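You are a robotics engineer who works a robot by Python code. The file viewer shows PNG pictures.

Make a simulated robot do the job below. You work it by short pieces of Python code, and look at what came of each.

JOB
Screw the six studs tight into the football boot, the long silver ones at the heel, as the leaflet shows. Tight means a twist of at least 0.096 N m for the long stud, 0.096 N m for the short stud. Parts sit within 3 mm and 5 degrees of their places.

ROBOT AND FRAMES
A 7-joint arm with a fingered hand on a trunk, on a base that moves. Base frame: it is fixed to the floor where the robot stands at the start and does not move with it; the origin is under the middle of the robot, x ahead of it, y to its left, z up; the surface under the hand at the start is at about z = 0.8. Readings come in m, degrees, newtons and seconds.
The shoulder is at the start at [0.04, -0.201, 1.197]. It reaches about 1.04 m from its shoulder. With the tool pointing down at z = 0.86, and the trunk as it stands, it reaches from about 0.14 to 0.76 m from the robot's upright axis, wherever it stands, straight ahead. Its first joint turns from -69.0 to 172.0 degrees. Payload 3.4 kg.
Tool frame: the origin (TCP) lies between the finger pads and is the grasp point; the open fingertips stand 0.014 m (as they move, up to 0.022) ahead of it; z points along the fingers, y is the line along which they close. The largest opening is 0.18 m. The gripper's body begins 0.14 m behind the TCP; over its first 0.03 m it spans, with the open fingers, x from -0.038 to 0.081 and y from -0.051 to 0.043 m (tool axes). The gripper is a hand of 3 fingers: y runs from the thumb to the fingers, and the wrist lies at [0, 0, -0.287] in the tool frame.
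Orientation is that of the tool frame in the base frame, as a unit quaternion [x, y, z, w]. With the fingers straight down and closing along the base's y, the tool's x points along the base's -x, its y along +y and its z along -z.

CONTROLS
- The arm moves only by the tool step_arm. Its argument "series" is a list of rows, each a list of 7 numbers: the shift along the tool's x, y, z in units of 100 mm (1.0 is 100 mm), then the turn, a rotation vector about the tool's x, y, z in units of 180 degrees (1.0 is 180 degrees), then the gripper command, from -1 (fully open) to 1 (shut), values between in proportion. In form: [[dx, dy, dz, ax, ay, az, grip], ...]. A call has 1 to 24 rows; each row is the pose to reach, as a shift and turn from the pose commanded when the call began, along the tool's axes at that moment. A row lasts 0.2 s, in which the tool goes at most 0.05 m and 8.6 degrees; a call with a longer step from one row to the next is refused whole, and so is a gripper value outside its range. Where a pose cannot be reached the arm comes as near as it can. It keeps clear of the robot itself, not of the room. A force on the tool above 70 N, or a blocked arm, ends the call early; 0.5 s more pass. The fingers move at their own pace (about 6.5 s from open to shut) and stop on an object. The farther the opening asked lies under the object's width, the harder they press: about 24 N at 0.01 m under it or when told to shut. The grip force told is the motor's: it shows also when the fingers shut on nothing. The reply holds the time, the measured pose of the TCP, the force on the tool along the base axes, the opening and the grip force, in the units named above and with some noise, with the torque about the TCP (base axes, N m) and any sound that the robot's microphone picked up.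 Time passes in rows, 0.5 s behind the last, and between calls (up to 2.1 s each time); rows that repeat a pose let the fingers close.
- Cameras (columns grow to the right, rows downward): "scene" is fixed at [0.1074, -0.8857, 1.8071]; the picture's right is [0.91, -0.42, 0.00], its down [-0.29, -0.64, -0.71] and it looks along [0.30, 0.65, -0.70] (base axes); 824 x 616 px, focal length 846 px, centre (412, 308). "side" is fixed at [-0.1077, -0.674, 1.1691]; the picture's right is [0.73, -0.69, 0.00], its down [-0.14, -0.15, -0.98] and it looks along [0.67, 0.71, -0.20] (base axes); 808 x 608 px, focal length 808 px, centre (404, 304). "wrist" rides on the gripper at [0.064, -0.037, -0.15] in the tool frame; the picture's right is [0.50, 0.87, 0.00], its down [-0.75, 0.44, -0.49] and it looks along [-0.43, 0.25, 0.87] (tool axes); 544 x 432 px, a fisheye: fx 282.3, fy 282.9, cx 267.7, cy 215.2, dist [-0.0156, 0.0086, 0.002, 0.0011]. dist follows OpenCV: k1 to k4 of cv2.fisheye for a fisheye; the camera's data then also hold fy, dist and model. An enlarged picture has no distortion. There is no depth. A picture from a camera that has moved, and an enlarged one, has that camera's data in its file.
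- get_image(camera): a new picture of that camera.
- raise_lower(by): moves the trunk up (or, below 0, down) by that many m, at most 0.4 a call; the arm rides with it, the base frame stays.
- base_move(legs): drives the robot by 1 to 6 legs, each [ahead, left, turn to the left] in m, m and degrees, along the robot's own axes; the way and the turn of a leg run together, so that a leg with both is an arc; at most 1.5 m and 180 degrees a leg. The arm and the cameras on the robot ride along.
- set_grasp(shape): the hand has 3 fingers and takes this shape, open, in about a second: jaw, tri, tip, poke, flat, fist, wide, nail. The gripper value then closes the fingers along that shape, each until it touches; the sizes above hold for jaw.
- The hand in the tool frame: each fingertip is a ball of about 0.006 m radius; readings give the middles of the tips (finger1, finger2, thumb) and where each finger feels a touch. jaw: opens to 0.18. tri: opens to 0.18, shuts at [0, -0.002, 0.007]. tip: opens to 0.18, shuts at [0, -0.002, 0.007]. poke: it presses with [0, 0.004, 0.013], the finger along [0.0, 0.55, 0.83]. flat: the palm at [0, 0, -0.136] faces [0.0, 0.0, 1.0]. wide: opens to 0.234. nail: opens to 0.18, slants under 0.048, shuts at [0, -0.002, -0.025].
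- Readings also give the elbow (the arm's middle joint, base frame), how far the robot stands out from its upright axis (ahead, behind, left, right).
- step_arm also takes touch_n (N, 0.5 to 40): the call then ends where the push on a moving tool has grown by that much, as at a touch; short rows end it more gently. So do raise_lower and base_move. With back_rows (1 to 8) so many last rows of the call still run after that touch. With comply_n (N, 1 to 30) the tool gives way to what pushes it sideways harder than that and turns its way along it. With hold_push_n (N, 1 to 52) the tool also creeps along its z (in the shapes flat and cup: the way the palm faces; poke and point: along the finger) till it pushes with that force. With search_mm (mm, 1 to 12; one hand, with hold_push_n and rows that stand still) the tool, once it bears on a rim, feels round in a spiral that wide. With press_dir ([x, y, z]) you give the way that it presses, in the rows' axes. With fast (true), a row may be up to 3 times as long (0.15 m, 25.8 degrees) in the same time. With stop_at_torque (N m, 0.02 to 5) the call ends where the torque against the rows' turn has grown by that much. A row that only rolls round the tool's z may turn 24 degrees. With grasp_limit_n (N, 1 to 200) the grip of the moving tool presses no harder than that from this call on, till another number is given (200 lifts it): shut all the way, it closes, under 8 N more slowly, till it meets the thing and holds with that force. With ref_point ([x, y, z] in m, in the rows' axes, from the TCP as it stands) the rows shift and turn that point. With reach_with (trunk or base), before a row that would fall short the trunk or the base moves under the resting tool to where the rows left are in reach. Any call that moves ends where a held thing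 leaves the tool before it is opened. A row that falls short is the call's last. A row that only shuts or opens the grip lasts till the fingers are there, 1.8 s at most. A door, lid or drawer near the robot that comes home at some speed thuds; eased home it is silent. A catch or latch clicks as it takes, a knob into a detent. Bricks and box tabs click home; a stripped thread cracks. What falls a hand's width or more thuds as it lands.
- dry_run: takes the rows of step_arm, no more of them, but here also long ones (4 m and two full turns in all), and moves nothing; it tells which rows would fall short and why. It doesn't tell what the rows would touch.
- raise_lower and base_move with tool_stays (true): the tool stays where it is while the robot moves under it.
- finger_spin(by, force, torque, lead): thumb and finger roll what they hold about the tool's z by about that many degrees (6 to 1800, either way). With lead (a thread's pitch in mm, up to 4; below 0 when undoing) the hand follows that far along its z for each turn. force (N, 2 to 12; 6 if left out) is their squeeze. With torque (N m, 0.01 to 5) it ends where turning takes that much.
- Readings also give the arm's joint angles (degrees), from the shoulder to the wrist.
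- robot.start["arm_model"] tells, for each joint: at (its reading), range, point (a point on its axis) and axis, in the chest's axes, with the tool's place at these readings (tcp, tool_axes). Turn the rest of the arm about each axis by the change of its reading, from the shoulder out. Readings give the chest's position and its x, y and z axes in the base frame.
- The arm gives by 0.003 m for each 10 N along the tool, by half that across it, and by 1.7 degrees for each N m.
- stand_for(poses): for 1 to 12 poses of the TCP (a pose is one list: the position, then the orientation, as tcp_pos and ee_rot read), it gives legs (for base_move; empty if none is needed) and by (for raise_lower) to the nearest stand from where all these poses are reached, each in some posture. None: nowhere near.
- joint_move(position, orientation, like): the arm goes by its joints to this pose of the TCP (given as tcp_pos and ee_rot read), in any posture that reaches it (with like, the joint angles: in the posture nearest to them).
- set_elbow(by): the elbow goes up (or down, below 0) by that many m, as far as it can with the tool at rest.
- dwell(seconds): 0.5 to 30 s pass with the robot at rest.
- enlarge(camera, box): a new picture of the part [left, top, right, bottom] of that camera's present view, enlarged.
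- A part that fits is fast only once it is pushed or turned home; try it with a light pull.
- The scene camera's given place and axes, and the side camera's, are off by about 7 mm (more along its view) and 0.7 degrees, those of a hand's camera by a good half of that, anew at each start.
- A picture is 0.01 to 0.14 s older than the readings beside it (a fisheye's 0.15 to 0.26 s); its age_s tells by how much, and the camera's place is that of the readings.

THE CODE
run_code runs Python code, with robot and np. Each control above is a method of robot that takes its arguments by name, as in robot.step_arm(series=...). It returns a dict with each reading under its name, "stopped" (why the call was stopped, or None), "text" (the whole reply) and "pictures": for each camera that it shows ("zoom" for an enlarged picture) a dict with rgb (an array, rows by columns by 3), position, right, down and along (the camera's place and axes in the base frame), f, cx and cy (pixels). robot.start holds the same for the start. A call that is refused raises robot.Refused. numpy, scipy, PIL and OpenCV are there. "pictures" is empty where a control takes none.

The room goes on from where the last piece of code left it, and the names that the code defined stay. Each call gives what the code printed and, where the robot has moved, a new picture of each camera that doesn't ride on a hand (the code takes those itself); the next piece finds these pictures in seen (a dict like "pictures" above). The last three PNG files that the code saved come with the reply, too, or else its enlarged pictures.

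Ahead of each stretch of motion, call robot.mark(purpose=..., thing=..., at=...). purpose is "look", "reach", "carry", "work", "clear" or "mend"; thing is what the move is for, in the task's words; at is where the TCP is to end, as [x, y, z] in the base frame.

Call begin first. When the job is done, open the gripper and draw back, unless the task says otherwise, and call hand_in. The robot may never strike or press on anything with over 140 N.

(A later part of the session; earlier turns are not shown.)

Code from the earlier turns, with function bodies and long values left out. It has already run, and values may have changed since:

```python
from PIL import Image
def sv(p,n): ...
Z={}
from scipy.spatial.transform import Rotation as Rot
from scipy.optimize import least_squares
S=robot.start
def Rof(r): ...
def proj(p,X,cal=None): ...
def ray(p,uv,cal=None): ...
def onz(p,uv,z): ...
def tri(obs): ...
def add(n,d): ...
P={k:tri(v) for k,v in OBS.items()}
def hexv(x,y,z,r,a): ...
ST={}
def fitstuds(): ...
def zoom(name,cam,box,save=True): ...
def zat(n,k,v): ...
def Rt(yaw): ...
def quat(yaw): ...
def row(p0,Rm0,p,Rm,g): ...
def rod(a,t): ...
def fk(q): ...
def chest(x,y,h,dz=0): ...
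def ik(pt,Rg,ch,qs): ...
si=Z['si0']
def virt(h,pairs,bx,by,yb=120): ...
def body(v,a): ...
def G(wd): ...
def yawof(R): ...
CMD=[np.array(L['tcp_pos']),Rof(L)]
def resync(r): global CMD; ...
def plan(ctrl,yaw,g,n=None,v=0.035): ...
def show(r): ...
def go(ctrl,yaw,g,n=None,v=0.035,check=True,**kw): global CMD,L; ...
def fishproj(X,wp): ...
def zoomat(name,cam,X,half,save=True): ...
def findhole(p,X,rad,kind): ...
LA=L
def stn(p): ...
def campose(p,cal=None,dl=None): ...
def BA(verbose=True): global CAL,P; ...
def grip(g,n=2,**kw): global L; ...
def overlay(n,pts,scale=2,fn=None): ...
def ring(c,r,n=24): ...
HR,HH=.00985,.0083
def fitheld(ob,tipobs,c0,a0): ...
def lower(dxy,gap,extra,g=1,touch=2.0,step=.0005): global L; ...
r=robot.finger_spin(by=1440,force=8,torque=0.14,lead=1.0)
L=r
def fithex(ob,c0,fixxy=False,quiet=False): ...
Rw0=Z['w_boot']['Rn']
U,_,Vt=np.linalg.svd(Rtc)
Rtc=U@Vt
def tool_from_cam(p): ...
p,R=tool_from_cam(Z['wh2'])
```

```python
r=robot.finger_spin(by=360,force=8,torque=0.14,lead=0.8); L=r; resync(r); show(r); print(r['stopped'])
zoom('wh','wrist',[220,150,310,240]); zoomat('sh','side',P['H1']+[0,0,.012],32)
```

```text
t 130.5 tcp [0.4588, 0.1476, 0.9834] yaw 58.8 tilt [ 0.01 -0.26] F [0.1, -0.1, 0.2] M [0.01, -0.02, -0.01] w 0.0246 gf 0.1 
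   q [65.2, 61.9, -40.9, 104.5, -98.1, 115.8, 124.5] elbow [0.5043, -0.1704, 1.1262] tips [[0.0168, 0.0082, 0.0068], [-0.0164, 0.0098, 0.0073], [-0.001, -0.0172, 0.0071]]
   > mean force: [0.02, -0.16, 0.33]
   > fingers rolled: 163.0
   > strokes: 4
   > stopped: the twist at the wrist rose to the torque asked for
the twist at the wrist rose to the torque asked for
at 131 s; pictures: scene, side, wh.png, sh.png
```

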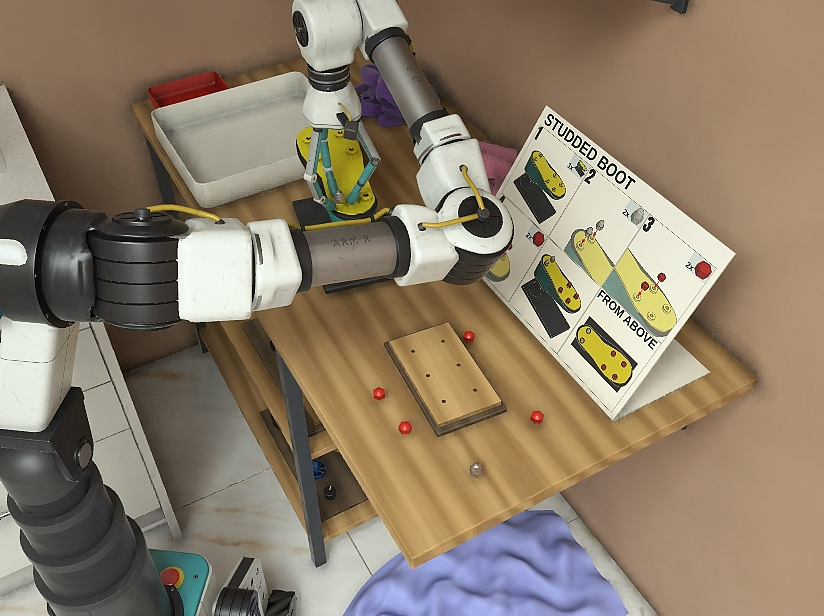

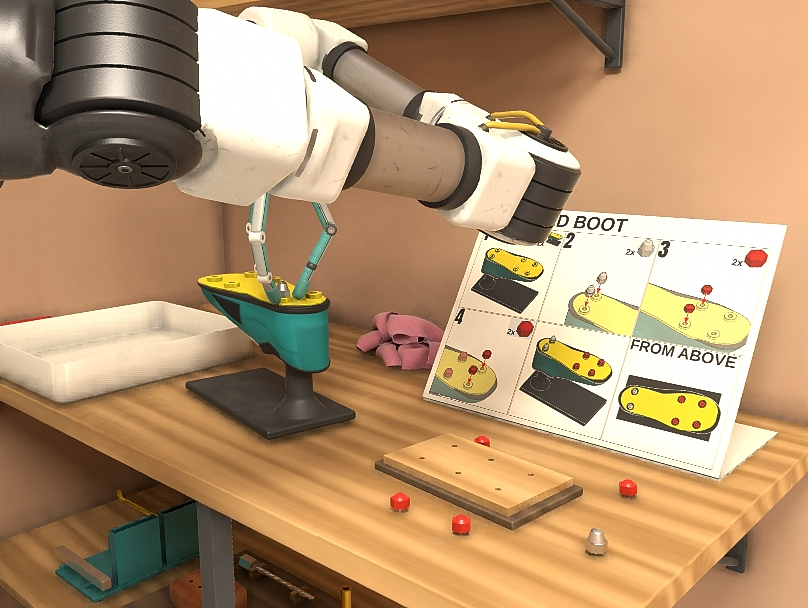

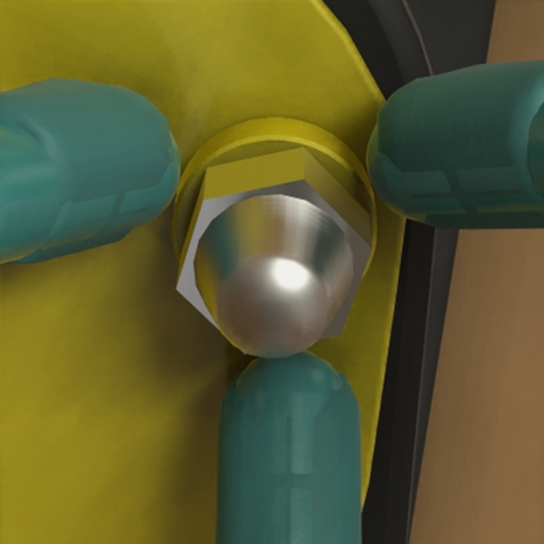

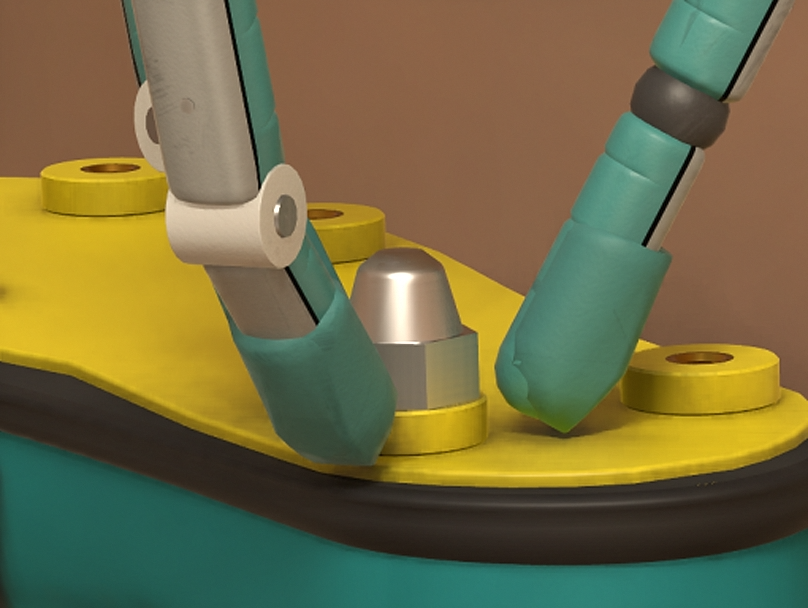

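```python
fithex([('wh','t',[(203,199),(307,180),(372,250),(343,333),(176,289)]),('wh','b',[(206,167),(306,147)])],P['H1'])
c,nrm=fithex([('sh','t',[(426,343),(478,331)]),('sh','b',[(427,409),(480,394)])],P['H1'],True)
p,R=tool_from_cam(Z['wh']); print((p-L['tcp_pos'])*1e3,yawof(R),np.degrees(R[:2,2]))
zoomat('sh2','side',P['H1']+[0,0,.006],14);zoomat('ch','scene',P['H1']+[0,0,.006],16)
```

```text
hex bottom [0.4607 0.1478 0.975 ] d [2.679  0.3259 1.9192] flat normal 41.3 rms 1.21
hex bottom [0.458  0.1474 0.9735] d [ 0.0042 -0.0042  0.4447] flat normal 42.0 rms 0.68
[ 1.1123 -0.6564  1.0732] 58.74187157049619 [ 0.0504 -0.1775]
at 131 s; pictures: sh2.png, ch.png
```

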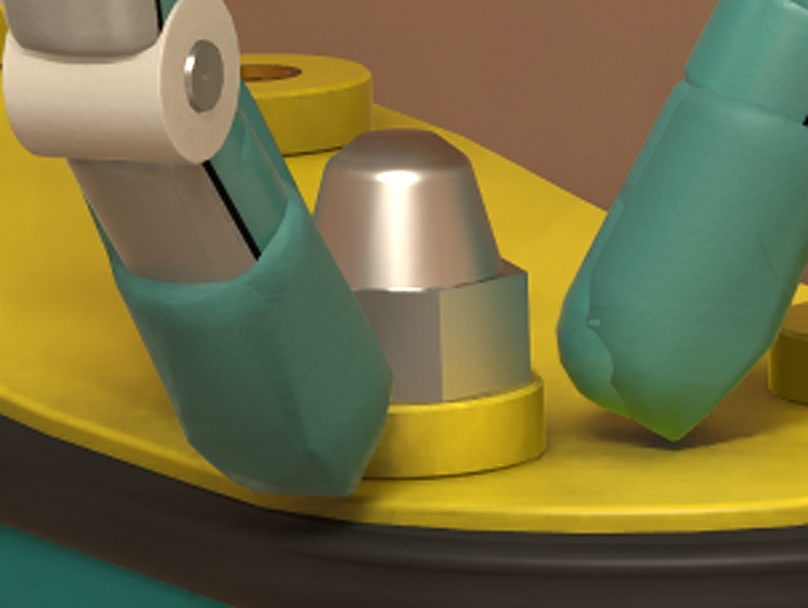

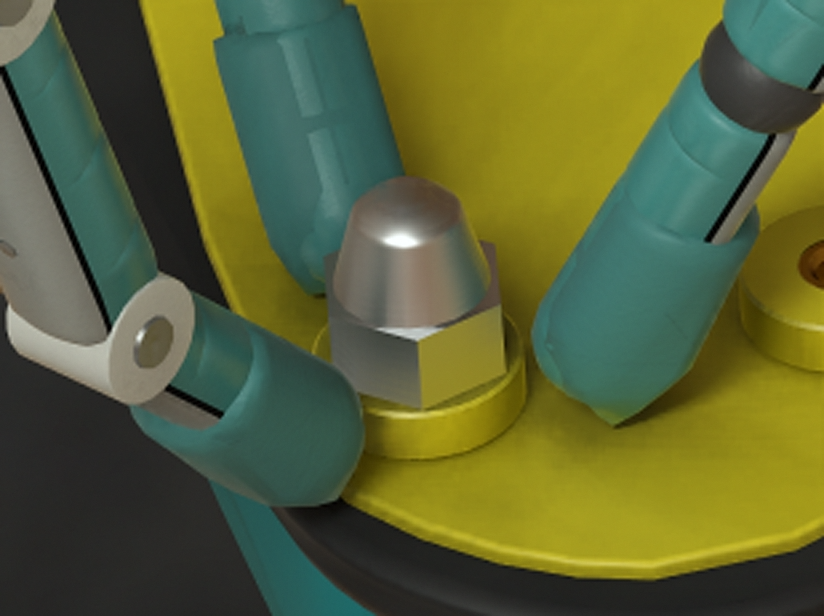

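```python
def roll(deg,dp,g,step=22,**kw):
    """roll about the tool's z with a small shift dp (base axes)"""
    global L
    Rm0=Rof(L); n=int(np.ceil(abs(deg)/step)); d=Rm0.T@np.array(dp)/0.1
    rows=[[*(d*i/n),0,0,deg*i/n/180,g] for i in range(1,n+1)]
    r=robot.step_arm(series=[[float(v) for v in x] for x in rows],**kw); L=r; resync(r); show(r); return r
robot.mark(purpose='work',thing='tighten the long silver stud',at=[0.458,0.147,0.9865])
dp=np.array([0.458,0.147,0.9865])-L['tcp_pos']
try: r=roll(-(132-yawof(Rof(L))),dp,G(.025))
except robot.Refused as e:
    print(e); r=roll(-(132-yawof(Rof(L))),dp,G(.025),step=8.4)
r=grip(1,n=1,grasp_limit_n=18)
zoom('wh0','wrist',[220,150,310,240])
r=roll(40,[0,0,0],1,step=2,stop_at_torque=0.13)
zoom('wh','wrist',[220,150,310,240]); zoomat('sh','side',P['H1']+[0,0,.012],32)
```

```text
t 131.9 tcp [0.4568, 0.1471, 0.9868] yaw 131.9 tilt [ 0.01 -0.26] F [0.1, 0.2, 0.3] M [-0.02, 0.01, 0.02] w 0.0249 gf 0.1 
   q [78.3, 66.3, -58.3, 104.3, -92.2, 108.6, 52.2] elbow [0.5094, -0.1842, 1.167] tips [[0.0168, 0.0082, 0.0068], [-0.0164, 0.0098, 0.0073], [-0.001, -0.0172, 0.0071]]
   > joints allow a turn about the tool's z of: [120.0, -220.0]
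t 133.0 tcp [0.4571, 0.1473, 0.9863] yaw 131.8 tilt [ 0.01 -0.26] F [0.4, 0.5, -1.4] M [0.0, -0.02, -0.02] w 0.0166 gf 12.4 
   q [78.2, 66.3, -58.3, 104.3, -92.2, 108.5, 52.3] elbow [0.5094, -0.1842, 1.167] tips [[0.0117, 0.0079, 0.0071], [-0.011, 0.0066, 0.0067], [-0.0006, -0.0136, 0.007]]
   > mean force: [0.31, 0.01, 0.18]
   > touch: [[0.0089, 0.0051, 0.0067], [-0.0083, 0.0048, 0.0075], [0.0005, -0.0094, 0.007]]
   > joints allow a turn about the tool's z of: [120.0, -220.0]
t 135.7 tcp [0.4579, 0.1496, 0.9859] yaw 116.8 tilt [-0.38 -0.17] F [-0.6, 0.7, 0.8] M [-0.03, -0.01, 0.18] w 0.0166 gf 18.1 
   q [77.8, 66.3, -57.8, 104.2, -92.2, 108.5, 67.2] elbow [0.5086, -0.1836, 1.1669] tips [[0.0143, 0.005, 0.0078], [-0.0094, 0.0069, 0.0061], [0.0001, -0.012, 0.0057]]
   > touch: [[0.011, 0.004, 0.0069], [-0.0063, 0.0051, 0.0057], [0.0009, -0.0085, 0.0058]]
   > joints allow a turn about the tool's z of: [100.0, -230.0]
   > stopped in row 9: the torque grew by the amount asked; the commanded pose is now the measured one
at 136 s; pictures: scene, side, wh0.png, wh.png, sh.png
```

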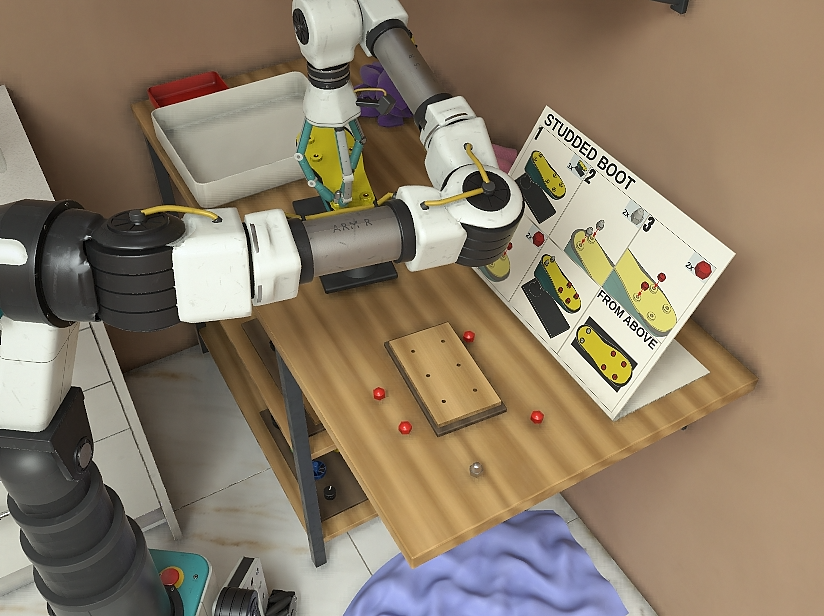

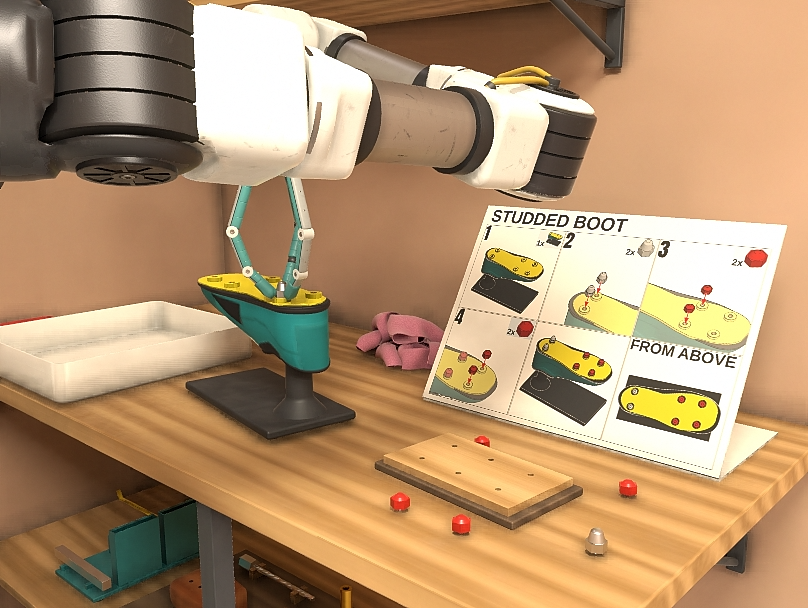

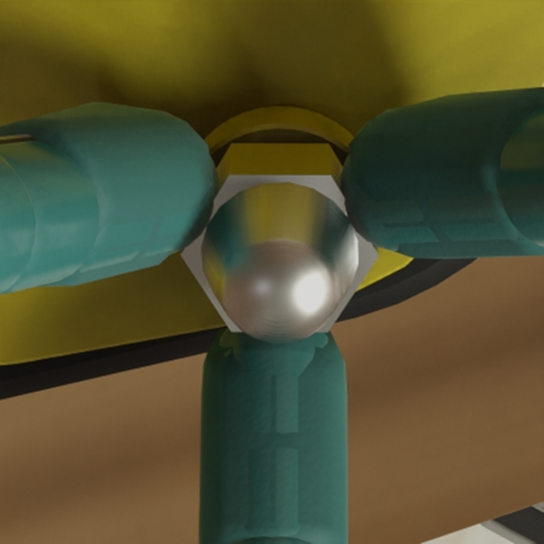

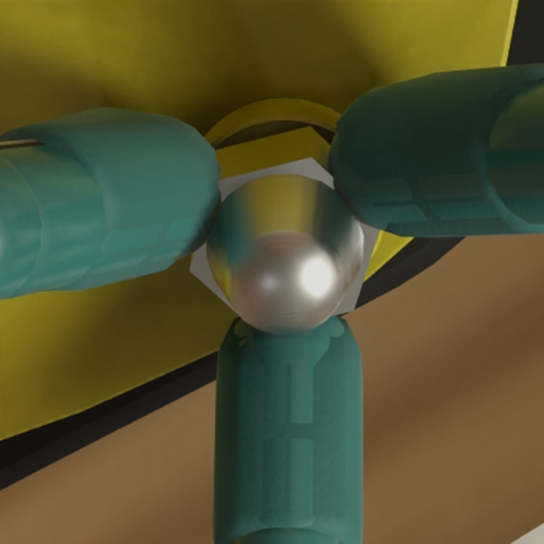

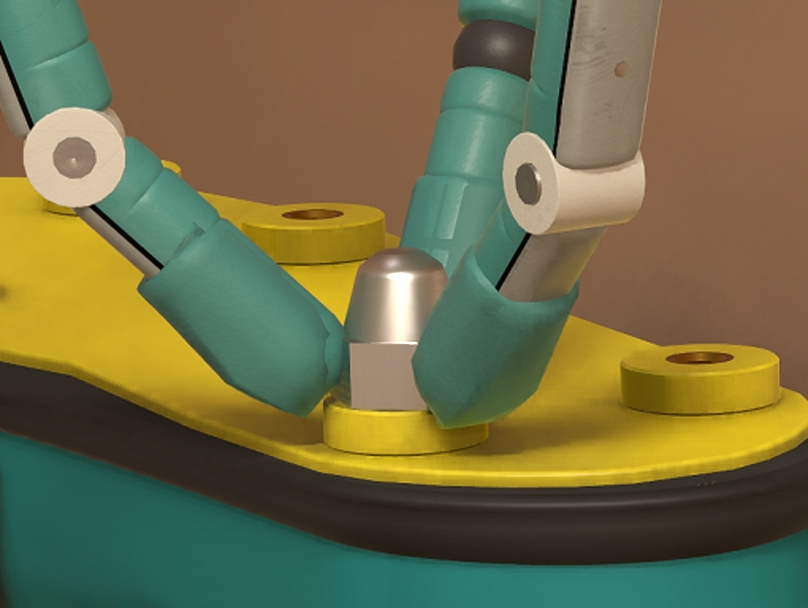

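```python
fithex([('sh','t',[(351,343)]),('sh','b',[(353,408)])],P['H1'],True)
def vtool(n,c):
    _,R=tool_from_cam(Z[n]); return R.T@(c-Z[n]['position'])+np.array([.064,-.037,-.15])
c,_=fithex([('wh0','t',[(229,175),(331,175),(378,254),(328,331),(231,331),(181,254)]),('wh0','b',[(231,143),(330,143)])],P['H1']); print(vtool('wh0',c)*1e3)
c,_=fithex([('wg','t',[(208,189),(331,187),(392,280),(332,376),(215,379),(152,285)]),('wg','b',[(210,150),(328,148)])],np.array([.537,-.123,.8185])); print(vtool('wg',c)*1e3)
fitstuds()
```

```text
hex bottom [0.458  0.1474 0.9734] d [-0.0006 -0.0001  0.336 ] flat normal 43.3 rms 0.38
hex bottom [0.4584 0.1475 0.9739] d [0.3835 0.0808 0.8157] flat normal 41.7 rms 0.56
[-1.109   0.3357 13.4527]
hex bottom [ 0.5372 -0.1234  0.8193] d [ 0.1969 -0.4085  0.8029] flat normal 31.0 rms 0.85
[-1.1734  0.1549 15.1095]
SB [ 0.4737 -0.2998  0.8144  0.8059  0.0099] flat normals at 39.0 rms 1.05
RC [ 0.5986 -0.2558  0.814   0.8055  0.0099] flat normals at 8.9 rms 0.8
RA [ 0.4065 -0.1169  0.8142  0.8059  0.0099] flat normals at 41.0 rms 0.55
RB [ 0.4154 -0.191   0.814   0.8057  0.0098] flat normals at 9.3 rms 1.14
RD [ 0.5842 -0.0694  0.8135  0.8051  0.0099] flat normals at 18.2 rms 1.07
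SA [ 0.5372 -0.123   0.8269  0.8186  0.0098] flat normals at 29.4 rms 1.08
at 136 s; pictures: none, as the robot has not moved
```

```python
VT=np.array([-.00114,.00025,.014])
def pinch(n):
    _,R=tool_from_cam(Z[n]); return Z[n]['position']+R@(VT-np.array([.064,-.037,-.15]))
robot.mark(purpose='clear',thing='long silver stud in the heel',at=[0.458,0.148,0.986])
r=grip(G(.028),n=1); resync(L)
x,y=ST['SB'][:2]; px,py=CMD[0][:2]
robot.mark(purpose='reach',thing='second long silver stud',at=[float(x),float(y),0.8194])
ctrl=[[px,py,1.035],[.47,.03,1.045],[x,y,.93],[x,y,.846]]
print(plan(ctrl,129,1)[2][:8])
r=go(ctrl,129,G(.028))
zoom('wp','wrist',[220,135,310,225]); zoomat('sp','side',[x,y,.825],40)
```

```text
t 137.2 tcp [0.4572, 0.1484, 0.9852] yaw 116.7 tilt [-0.32 -0.07] F [-0.3, -1.1, -0.3] M [-0.03, 0.02, -0.01] w 0.0292 gf 0.1 
   q [77.8, 66.2, -57.8, 104.2, -92.2, 108.6, 67.5] elbow [0.5086, -0.1836, 1.1669] tips [[0.0185, 0.0101, 0.0069], [-0.0174, 0.0103, 0.0065], [0.0009, -0.0207, 0.0074]]
   > mean force: [-0.08, 0.65, -0.57]
   > joints allow a turn about the tool's z of: [100.0, -230.0]
[[0.4572 0.1484 0.988 ]
 [0.4573 0.1476 0.996 ]
 [0.4576 0.1442 1.0084]
 [0.4587 0.1348 1.0227]
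 [0.4606 0.1173 1.0339]
 [0.4631 0.0937 1.0395]
 [0.4656 0.0666 1.0399]
 [0.4674 0.0372 1.0363]]
t 143.2 tcp [0.4755, -0.3, 0.8461] yaw 129.1 tilt [0.1  0.21] F [-0.1, 0.3, 0.5] M [0.0, 0.02, -0.02] w 0.0297 gf 0.0 
   q [86.0, 139.8, -98.9, 118.8, -91.7, 74.6, -2.0] elbow [0.2183, -0.5298, 1.233] tips [[0.0185, 0.0101, 0.0069], [-0.0174, 0.0103, 0.0065], [0.0009, -0.0207, 0.0074]]
   > joints allow a turn about the tool's z of: [170.0, -170.0]
at 143 s; pictures: scene, side, wp.png, sp.png
```

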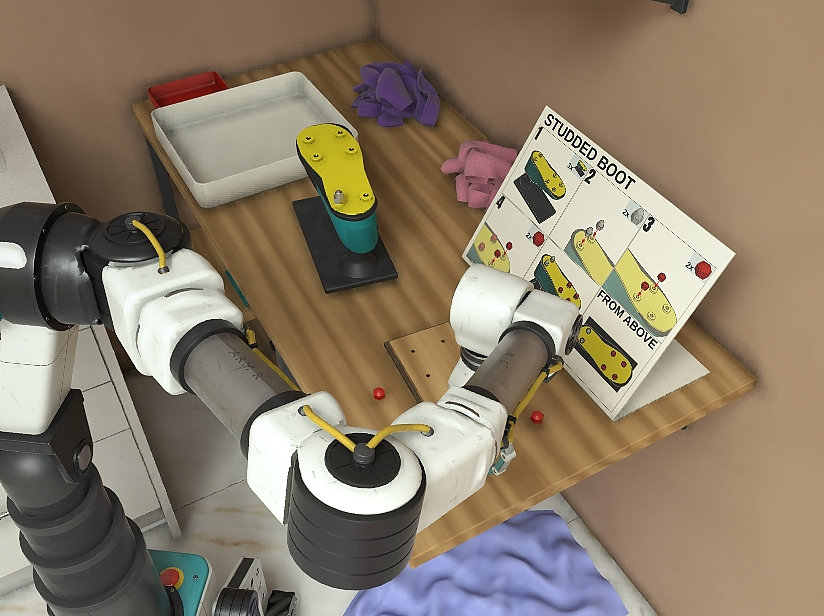

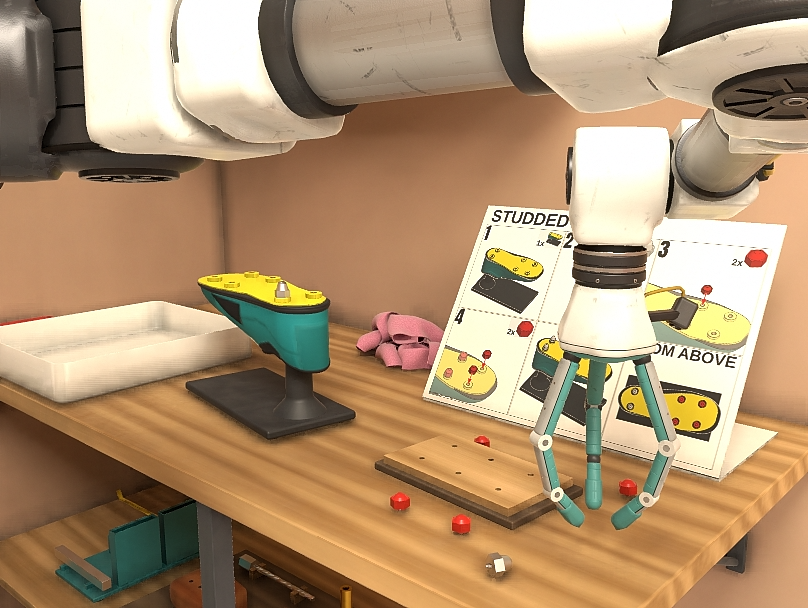

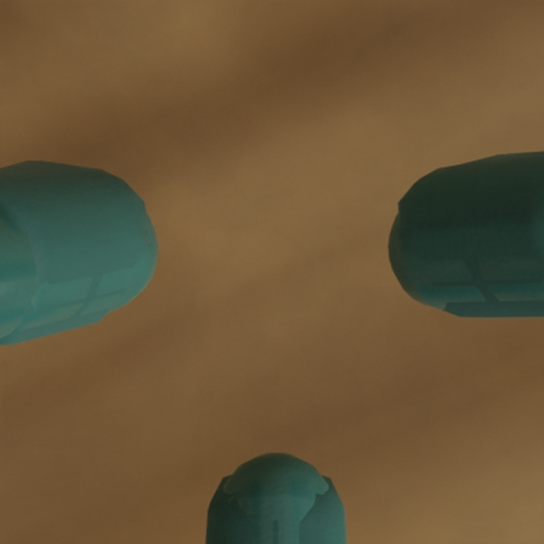

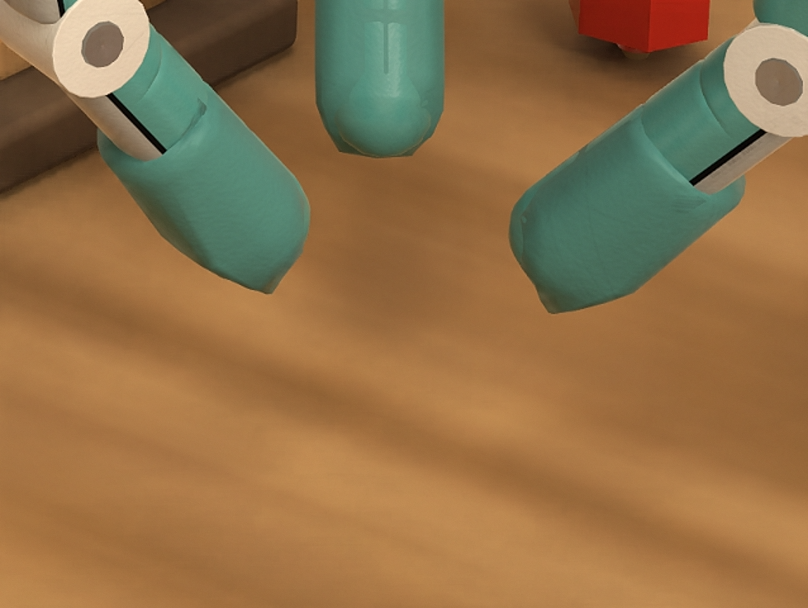

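```python
c=onz(si,(499,566),.81); print(c)
zoomat('sl','side',c,25); zoomat('wl','wrist',c,35)
w=robot.get_image(camera='wrist')['pictures']['wrist']; Image.fromarray(w['rgb']).resize((1088,864)).save('w.png'); print(r['text'])
```

```text
[ 0.383  -0.2638  0.81  ]
clock: 143.2
tcp_pos: [0.4755, -0.3, 0.8461]
ee_rot: [0.903, -0.43, 0.0, -0.002]
ft_force: [-0.1, 0.3, 0.5]
moment: [0.0, 0.02, -0.02]
grip_width: 0.0297
grasp_force: 0.0
shape: tip
fingertips: [[0.0185, 0.0101, 0.0069], [-0.0174, 0.0103, 0.0065], [0.0009, -0.0207, 0.0074]]
joint angles: [86.0, 139.8, -98.9, 118.8, -91.7, 74.6, -2.0]
elbow: [0.2183, -0.5298, 1.233]
joints allow a turn about the tool's z of: [170.0, -170.0]
trunk travel left (down, up): [-0.306, 0.236]
robot x, y, heading: [-0.0659, -0.0823, 58.2]
stands out: [0.279, 0.309, 0.271, 0.684]
chest position: [-0.0492, -0.0703, 1.1992]
chest axes: [[0.5242, 0.8489, -0.0669], [-0.8506, 0.5258, 0.006], [0.0403, 0.0537, 0.9977]]
stops so far: 1
at 143 s; pictures: sl.png, wl.png, w.png
```

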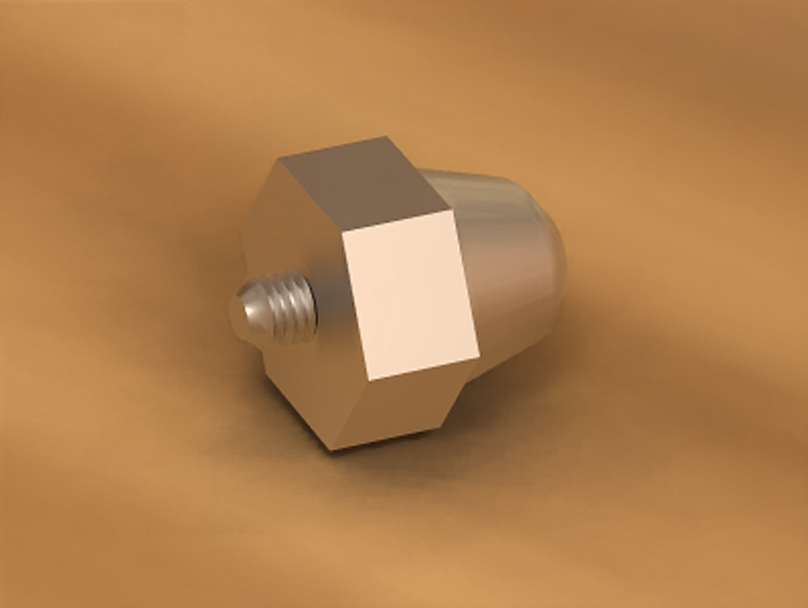

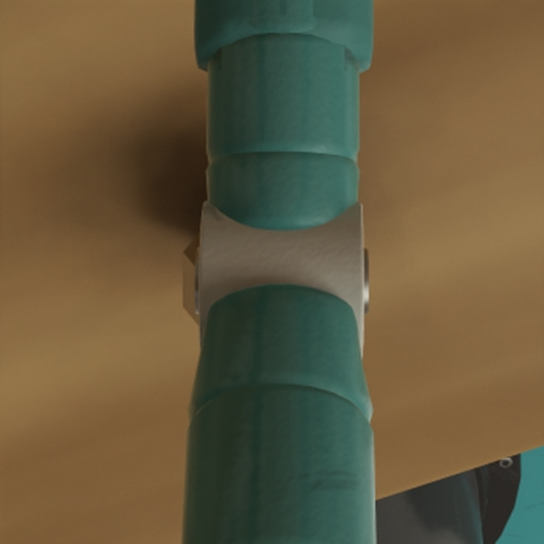

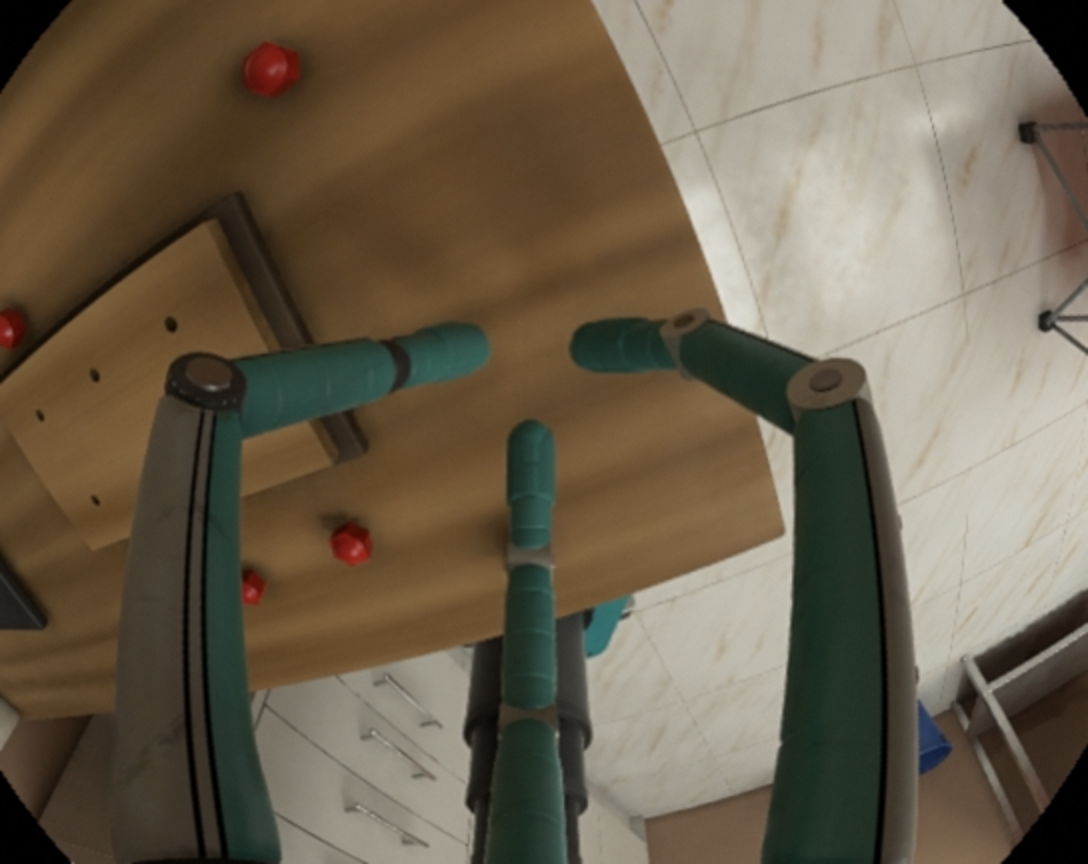

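```python
def studmodel(o,Rm):
    return {'t':hexv(0,0,HH,HR,0)@Rm.T+o,'b':hexv(0,0,0,HR,0)@Rm.T+o,'tip':(Rm@np.array([0,0,-.005])+o)[None],'top':(Rm@np.array([0,0,.0193])+o)[None]}
def fit6(ob,o0,Rm0,zprior=None,sp=0.05):
    def f(x):
        m=studmodel(x[:3],Rot.from_rotvec(x[3:]).as_matrix()@Rm0); r=list((x[:3]-o0)/sp)
        if zprior: r.append((x[2]-zprior)/1e-4)
        for n,tb,pts in ob:
            uv=proj(Z[n],m[tb])
            for p in pts:
                d=uv-np.array(p); r+=list(d[np.argmin((d**2).sum(1))])
        return np.array(r)
    s=least_squares(f,[*o0,0,0,0],x_scale=[1e-3]*3+[.1]*3); Rm=Rot.from_rotvec(s.x[3:]).as_matrix()@Rm0
    return s.x[:3],Rm,np.sqrt((s.fun**2).mean())
def lying(az):
    a=np.radians(az); zz=np.array([np.cos(a),np.sin(a),0]); yy=np.array([0,0,1.]); return np.array([np.cross(yy,zz),yy,zz]).T
ob=[('sl','b',[(279,158),(342,232),(369,380),(332,451),(266,375),(241,228)]),('sl','t',[(388,136),(453,209),(479,356),(441,427)]),('sl','tip',[(239,316)])]
o0=onz(Z['sl'],(305,304),.8094)
oL,RL,e=min([fit6(ob,o0,lying(az),.8094) for az in (-30,-15,0,15)],key=lambda t:t[2]); print(oL,RL,e)
AZ=np.degrees(np.arctan2(RL[1,2],RL[0,2])); print('dome azimuth',AZ)
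print(proj(Z['sl'],studmodel(oL,RL)['top']),proj(Z['wl'],studmodel(oL,RL)['b']),proj(Z['wl'],studmodel(oL,RL)['t']))
# finger joints in the tool frame, from the earlier side close-up
Ra=Rof(LA); pa=np.array(LA['tcp_pos'])
for nm,ang,n,uvs in [('f2',150,'sA',[(197,140),(313,295),(222,213)]),('f1',30,'sA',[(598,177),(489,314),(582,240)]),('f2',150,'si0',[(438,352),(462,290)]),('f1',30,'si0',[(540,361),(521,291)])]:
    e=Ra@np.array([np.cos(np.radians(ang)),np.sin(np.radians(ang)),0]); nn=np.cross(e,Ra[:,2])
    for uv in uvs:
        o,d=ray(Z[n],uv); X=o+d*((pa-o)@nn)/(d@nn); print(nm,uv,round((X-pa)@e*1e3,1),round((X-pa)@Ra[:,2]*1e3,1))
```

```text
[ 0.3789 -0.2584  0.8094] [[ 0.3856 -0.0149  0.9225]
 [ 0.9212 -0.0489 -0.3859]
 [ 0.0509  0.9987 -0.0051]] 1.1988633981741905
dome azimuth -22.699650880327358
[[551.8589 252.8573]] [[164.4394 292.6627]
 [206.0402 343.6113]
 [290.4581 342.7516]
 [328.1415 291.2344]
 [284.4426 243.4502]
 [205.0076 244.0342]] [[164.4693 239.6446]
 [206.7933 289.846 ]
 [292.6715 289.1027]
 [330.9155 238.4431]
 [286.4252 191.4045]
 [205.6986 191.8782]]
f2 (197, 140) 48.4 -21.6
f2 (313, 295) 22.4 15.2
f2 (222, 213) 42.8 -5.0
f1 (598, 177) 48.9 -21.5
f1 (489, 314) 21.2 15.7
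f1 (582, 240) 45.2 -7.0
f2 (438, 352) 60.8 -72.4
f2 (462, 290) 35.4 -137.2
f1 (540, 361) 61.8 -71.1
f1 (521, 291) 35.3 -139.3
at 143 s; pictures: none, as the robot has not moved
```

```python
def Rz_(a): return Rot.from_euler('z',a,degrees=True).as_matrix()
def placeR(Rpick,handaz,phi):
    """yaw so that the shaft points to handaz, then lean the hand toward handaz by phi"""
    Ry=Rz_((handaz-(AZ+180)+180)%360-180); a=np.radians(handaz); ax=np.array([-np.sin(a),np.cos(a),0])
    return rod(ax,np.radians(phi))@Ry@Rpick
pk=oL+RL[:,2]*.0144; pk[2]=.8165; print(pk)
resync(L)
for yaw in [67.3,187.3]:
  for haz in [250,270,290]:
    Rp=placeR(Rt(yaw),haz,62); pp=P['B3']+[0,0,.025]
    Rh=placeR(Rt(yaw),(haz+157)/2,31)
    rows=[row(*CMD,[pk[0],pk[1],.85],Rt(yaw),.6),row(*CMD,pk,Rt(yaw),.6),row(*CMD,pk+[0,0,.06],Rt(yaw),.6),row(*CMD,(pk+pp)/2+[0,0,.06],Rh,.6),row(*CMD,pp+[0,0,.04],Rp,.6),row(*CMD,pp,Rp,.6)]
    q,e,el=ik(pp,Rp,chest(-.0659,-.0823,58.3),np.array(L['joint angles']))
    print(yaw,haz,Rp[:,2],robot.dry_run(series=rows)['text'][:260].replace('\n',' | '),'\n    ',q.round(0),round(e,1),el.round(2),'cam',pp+Rp@[.064,-.037,-.15])
```

```text
[ 0.3922 -0.2639  0.8165]
67.3 250 [ 0.302   0.8297 -0.4695] would fall short: row 4, 5 (row 4: joint 2 at its end (1 is at the shoulder); short by 0.044 m and 39.0 degrees; another posture of the arm reaches the last pose; with reach_with the robot looks for a place from which the rows are in reach) | fingertips at the l 
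     [  79.  143. -139.  123.   20.   31. -154.] 0.0 [ 0.18 -0.53  1.25] cam [ 0.5054 -0.3075  0.9466]
67.3 270 [ 0.      0.8829 -0.4695] would fall short: row 4, 5 (row 4: joint 2 at its end (1 is at the shoulder); short by 0.047 m and 48.0 degrees; another posture of the arm reaches the last pose; with reach_with the robot looks for a place from which the rows are in reach) | fingertips at the l 
     [  78.  133. -135.  106.    4.   51. -143.] 0.0 [ 0.25 -0.52  1.24] cam [ 0.5487 -0.2925  0.9466]
67.3 290 [-0.302   0.8297 -0.4695] would fall short: row 4, 5, 6 (row 4: joint 2 at its end (1 is at the shoulder); short by 0.048 m and 57.0 degrees; another posture of the arm reaches the last pose; with reach_with the robot looks for a place from which the rows are in reach) | fingertips at th 
     [  80.  123. -132.   91.   -8.   69. -140.] 0.0 [ 0.31 -0.49  1.22] cam [ 0.5842 -0.2637  0.9466]
187.3 250 [ 0.302   0.8297 -0.4695] would fall short: row 4, 5 (row 4: joint 2 at its end (1 is at the shoulder); short by 0.045 m and 40.0 degrees; another posture of the arm reaches the last pose; with reach_with the robot looks for a place from which the rows are in reach) | fingertips at the l 
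     [  -4.  114.  -95.  108. -104.  -76. -117.] 0.0 [ 0.44 -0.33  1.32] cam [ 0.3851 -0.2637  0.9466]
187.3 270 [ 0.      0.8829 -0.4695] would fall short: row 4, 5 (row 4: joint 2 at its end (1 is at the shoulder); short by 0.051 m and 52.0 degrees; another posture of the arm reaches the last pose; with reach_with the robot looks for a place from which the rows are in reach) | fingertips at the l 
     [ -11.  113.  -84.   96. -122.  -78. -109.] 0.0 [ 0.46 -0.32  1.32] cam [ 0.4206 -0.2925  0.9466]
187.3 290 [-0.302   0.8297 -0.4695] would fall short: row 4, 5 (row 4: joint 2 at its end (1 is at the shoulder); short by 0.054 m and 62.0 degrees; another posture of the arm reaches the last pose; with reach_with the robot looks for a place from which the rows are in reach) | fingertips at the l 
     [ -1. 112. -93. 100.  37.  77.  61.] 0.0 [ 0.44 -0.34  1.31] cam [ 0.4638 -0.3075  0.9466]
at 143 s; pictures: scene, side
```

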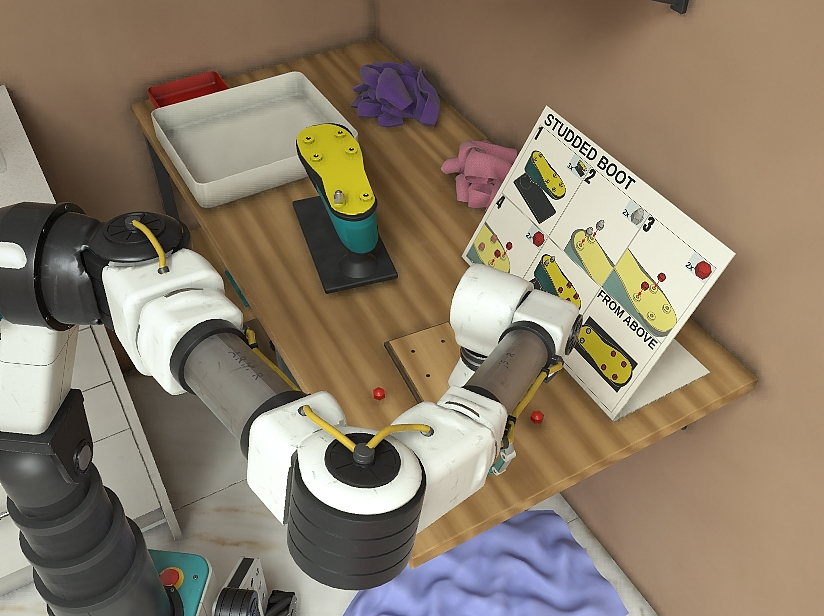

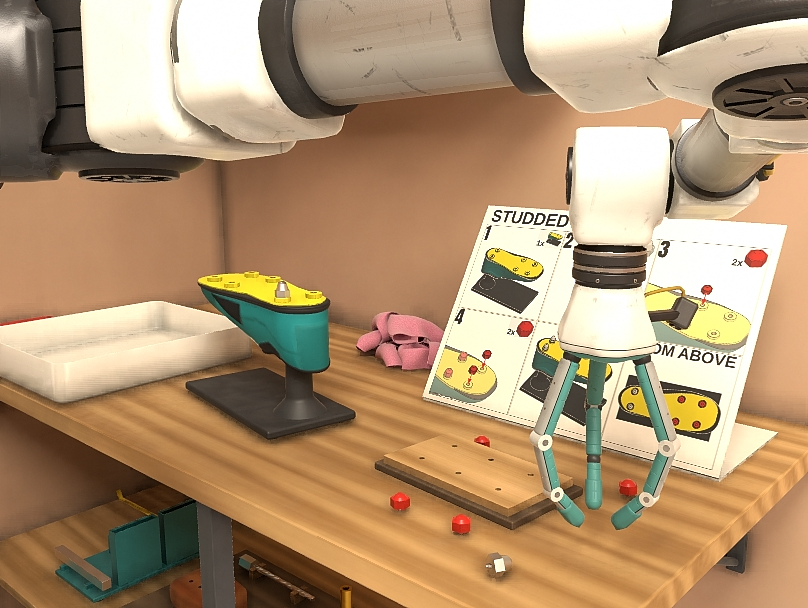

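```python
for yaw in [67.3,187.3]:
  for haz in [270,285,300,315]:
    pp=P['B3']+[0,0,.02]
    seq=[([pk[0],pk[1],.85],Rt(yaw)),(pk,Rt(yaw)),(pk+[0,0,.05],Rt(yaw)),((pk+pp)/2+[0,0,.06],placeR(Rt(yaw),(haz+157)/2,0)),(pp+[0,0,.05],placeR(Rt(yaw),haz,0)),(pp+[0,0,.05],placeR(Rt(yaw),haz,30)),(pp+[0,0,.04],placeR(Rt(yaw),haz,63)),(pp,placeR(Rt(yaw),haz,63)),(pp+[0,0,.05],placeR(Rt(yaw),haz,63)),(pp+[0,0,.05],placeR(Rt(yaw),haz,0))]
    rows=[row(*CMD,p_,R_,.6) for p_,R_ in seq]
    # keep rotation vectors continuous past 180 degrees
    for i in range(1,len(rows)):
        v=np.array(rows[i][3:6]); a=np.linalg.norm(v); alt=v*(1-2/a) if a>0 else v
        if np.linalg.norm(alt-rows[i-1][3:6])<np.linalg.norm(v-rows[i-1][3:6]): rows[i][3:6]=[float(t) for t in alt]
    try: t=robot.dry_run(series=rows)['text'].split('\n')[0][:200]
    except robot.Refused as e: t=str(e)
    print(yaw,haz,t); q=np.array(L['joint angles'])
    for i,(p_,R_) in enumerate(seq[:8]):
        q,e,el=ik(p_,R_,chest(-.0659,-.0823,58.3),q)
        if i in(1,4,5,7): print('     ',i,q.round(0),round(e,1),el.round(2))
```

```text
67.3 270 every row is in reach
      1 [ 29. 136. -92. 131. -82.  24.  71.] 0.0 [ 0.32 -0.4   1.43]
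      4 [ 63. 125. -79. 122. -82.  68. -35.] 0.0 [ 0.32 -0.47  1.3 ]
      5 [  58.  139. -102.  119.  -36.   37.  -92.] 0.0 [ 0.25 -0.49  1.35]
      7 [  80.  133. -136.  105.    3.   52. -143.] 0.0 [ 0.25 -0.52  1.23]
67.3 285 every row is in reach
      1 [ 29. 136. -92. 131. -82.  24.  71.] 0.0 [ 0.32 -0.4   1.43]
      4 [ 63. 125. -79. 122. -82.  68. -50.] 0.0 [ 0.32 -0.47  1.3 ]
      5 [  61.  134. -100.  112.  -40.   49. -100.] 0.0 [ 0.27 -0.49  1.32]
      7 [  86.  127. -135.   93.  -10.   66. -137.] 0.0 [ 0.29 -0.5   1.2 ]
67.3 300 every row is in reach
      1 [ 29. 136. -92. 131. -82.  24.  71.] 0.0 [ 0.32 -0.4   1.43]
      4 [ 63. 125. -79. 122. -82.  68. -65.] 0.0 [ 0.32 -0.47  1.3 ]
      5 [  65.  129.  -98.  107.  -44.   61. -108.] 0.0 [ 0.29 -0.49  1.3 ]
      7 [  63.  112. -126.   86.    1.   76. -152.] 0.0 [ 0.38 -0.44  1.24]
67.3 315 every row is in reach
      1 [ 29. 136. -92. 131. -82.  24.  71.] 0.0 [ 0.32 -0.4   1.43]
      4 [ 63. 125. -79. 122. -83.  68. -80.] 0.0 [ 0.32 -0.47  1.3 ]
      5 [  65.  124.  -95.  102.  -47.   69. -117.] 0.0 [ 0.32 -0.47  1.29]
      7 [  50.  104. -114.   77.   -4.   86. -156.] 0.0 [ 0.42 -0.4   1.23]
187.3 270 would fall short: row 6, 7, 8, 9, 10 (row 6: joint 7 at its end (1 is at the shoulder); short by 0.0 m and 7.0 degrees; another posture of the arm reaches the last pose; with reach_with the robot look
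      1 [ 29. 136. -92. 131. -82.  24. -49.] 0.0 [ 0.32 -0.4   1.43]
      4 [  70.  124.  -82.  122.  -85.   73. -155.] 0.0 [ 0.32 -0.48  1.28]
      5 [ 131.  146. -103.  117.  -90.   96. -172.] 27.1 [ 0.21 -0.48  1.01]
      7 [ 134.  147. -111.  108.  -78.   85. -172.] 144.2 [ 0.21 -0.47  0.99]
187.3 285 would fall short: row 6, 7, 8, 9, 10 (row 6: joint 7 at its end (1 is at the shoulder); short by 0.0 m and 36.0 degrees; another posture of the arm reaches the last pose; with reach_with the robot loo
      1 [ 29. 136. -92. 131. -82.  24. -49.] 0.0 [ 0.32 -0.4   1.43]
      4 [  74.  124.  -84.  121.  -86.   75. -169.] 0.0 [ 0.32 -0.48  1.26]
      5 [ 136.  139. -106.  117.  -90.  105. -172.] 73.5 [ 0.26 -0.46  1.01]
      7 [ 157.  147. -107.  101.  -82.  115. -172.] 162.9 [ 0.26 -0.39  0.92]
187.3 300 would fall short: row 5, 6, 7, 8, 9, 10 (row 5: joint 7 at its end (1 is at the shoulder); short by 0.01 m and 11.0 degrees; another posture of the arm reaches the last pose; with reach_with the robot
      1 [ 29. 136. -92. 131. -82.  24. -49.] 0.0 [ 0.32 -0.4   1.43]
      4 [  68.  121.  -79.  126.  -90.   74. -172.] 34.0 [ 0.34 -0.46  1.28]
      5 [ 145.  133. -111.  117.  -89.  115. -172.] 118.3 [ 0.31 -0.43  1.  ]
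      7 [ 156.  147. -111.  103.  -78.  115. -172.] 191.2 [ 0.26 -0.39  0.92]
187.3 315 would fall short: row 5, 6, 7, 8, 9, 10 (row 5: joint 7 at its end (1 is at the shoulder); short by 0.021 m and 26.0 degrees; another posture of the arm reaches the last pose; with reach_with the robo
      1 [ 29. 136. -92. 131. -82.  24. -49.] 0.0 [ 0.32 -0.4   1.43]
      4 [  13.  135.  -56.  133.  -90.   34. -172.] 67.5 [ 0.36 -0.32  1.45]
      5 [ -27.  142.  -59.  104. -148.  -60. -108.] 0.0 [ 0.43 -0.15  1.43]
      7 [ -43.  112.  -41.   72. -153.  -92. -104.] 0.0 [ 0.49 -0.25  1.27]
at 143 s; pictures: scene, side
```

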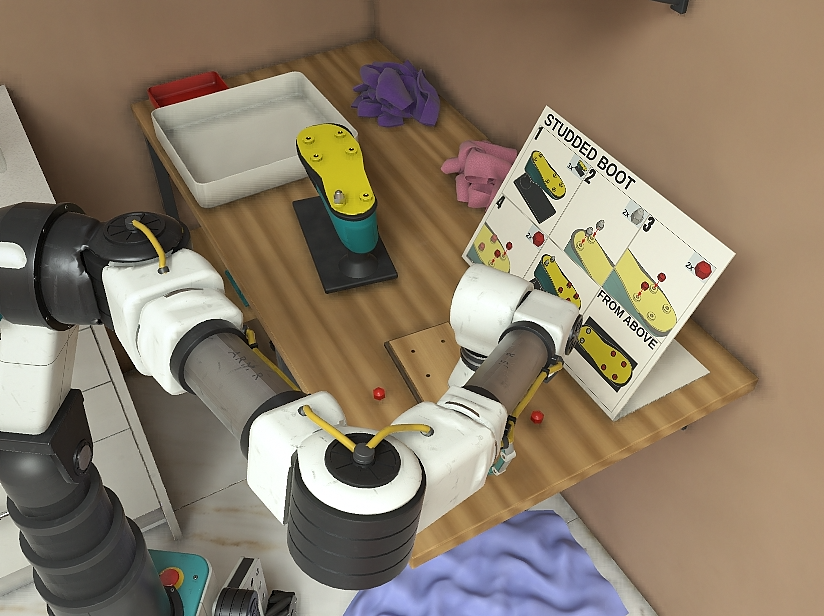

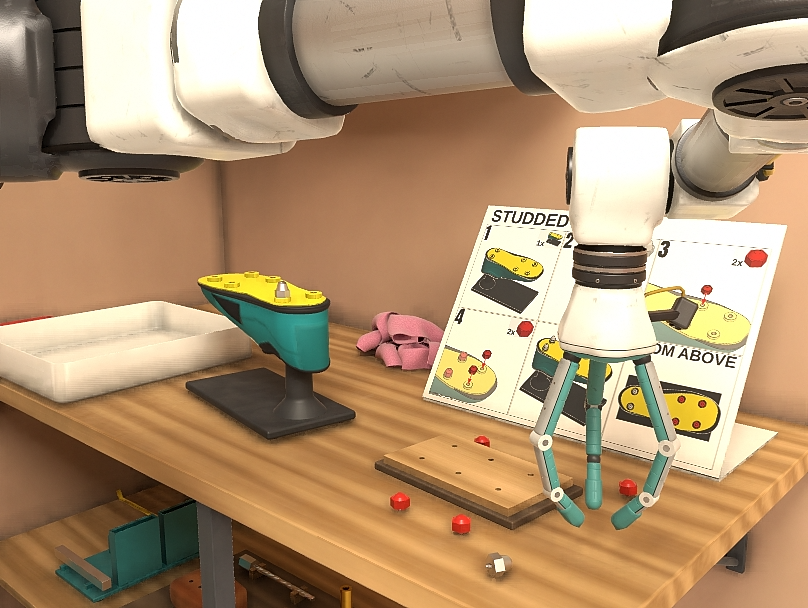

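```python
robot.mark(purpose='mend',thing='pick up the tipped long silver stud',at=[float(v) for v in pk])
resync(L)
r=go([[.435,-.282,.875],[pk[0],pk[1],.855]],67.3,G(.036),n=14)
zoom('wp','wrist',[215,125,315,235]); zoomat('sp','side',[pk[0],pk[1],.825],45)
```

```text
t 146.3 tcp [0.3906, -0.2647, 0.8547] yaw 67.4 tilt [0.25 0.03] F [-0.5, 0.0, -0.4] M [0.0, 0.0, -0.01] w 0.0372 gf 0.0 
   q [86.5, 145.3, -99.0, 134.5, -95.5, 76.2, 70.4] elbow [0.1765, -0.5395, 1.2298] tips [[0.0219, 0.0114, 0.0067], [-0.0211, 0.0124, 0.0072], [0.0004, -0.024, 0.0072]]
   > joints allow a turn about the tool's z of: [100.0, -240.0]
at 146 s; pictures: scene, side, wp.png, sp.png
```

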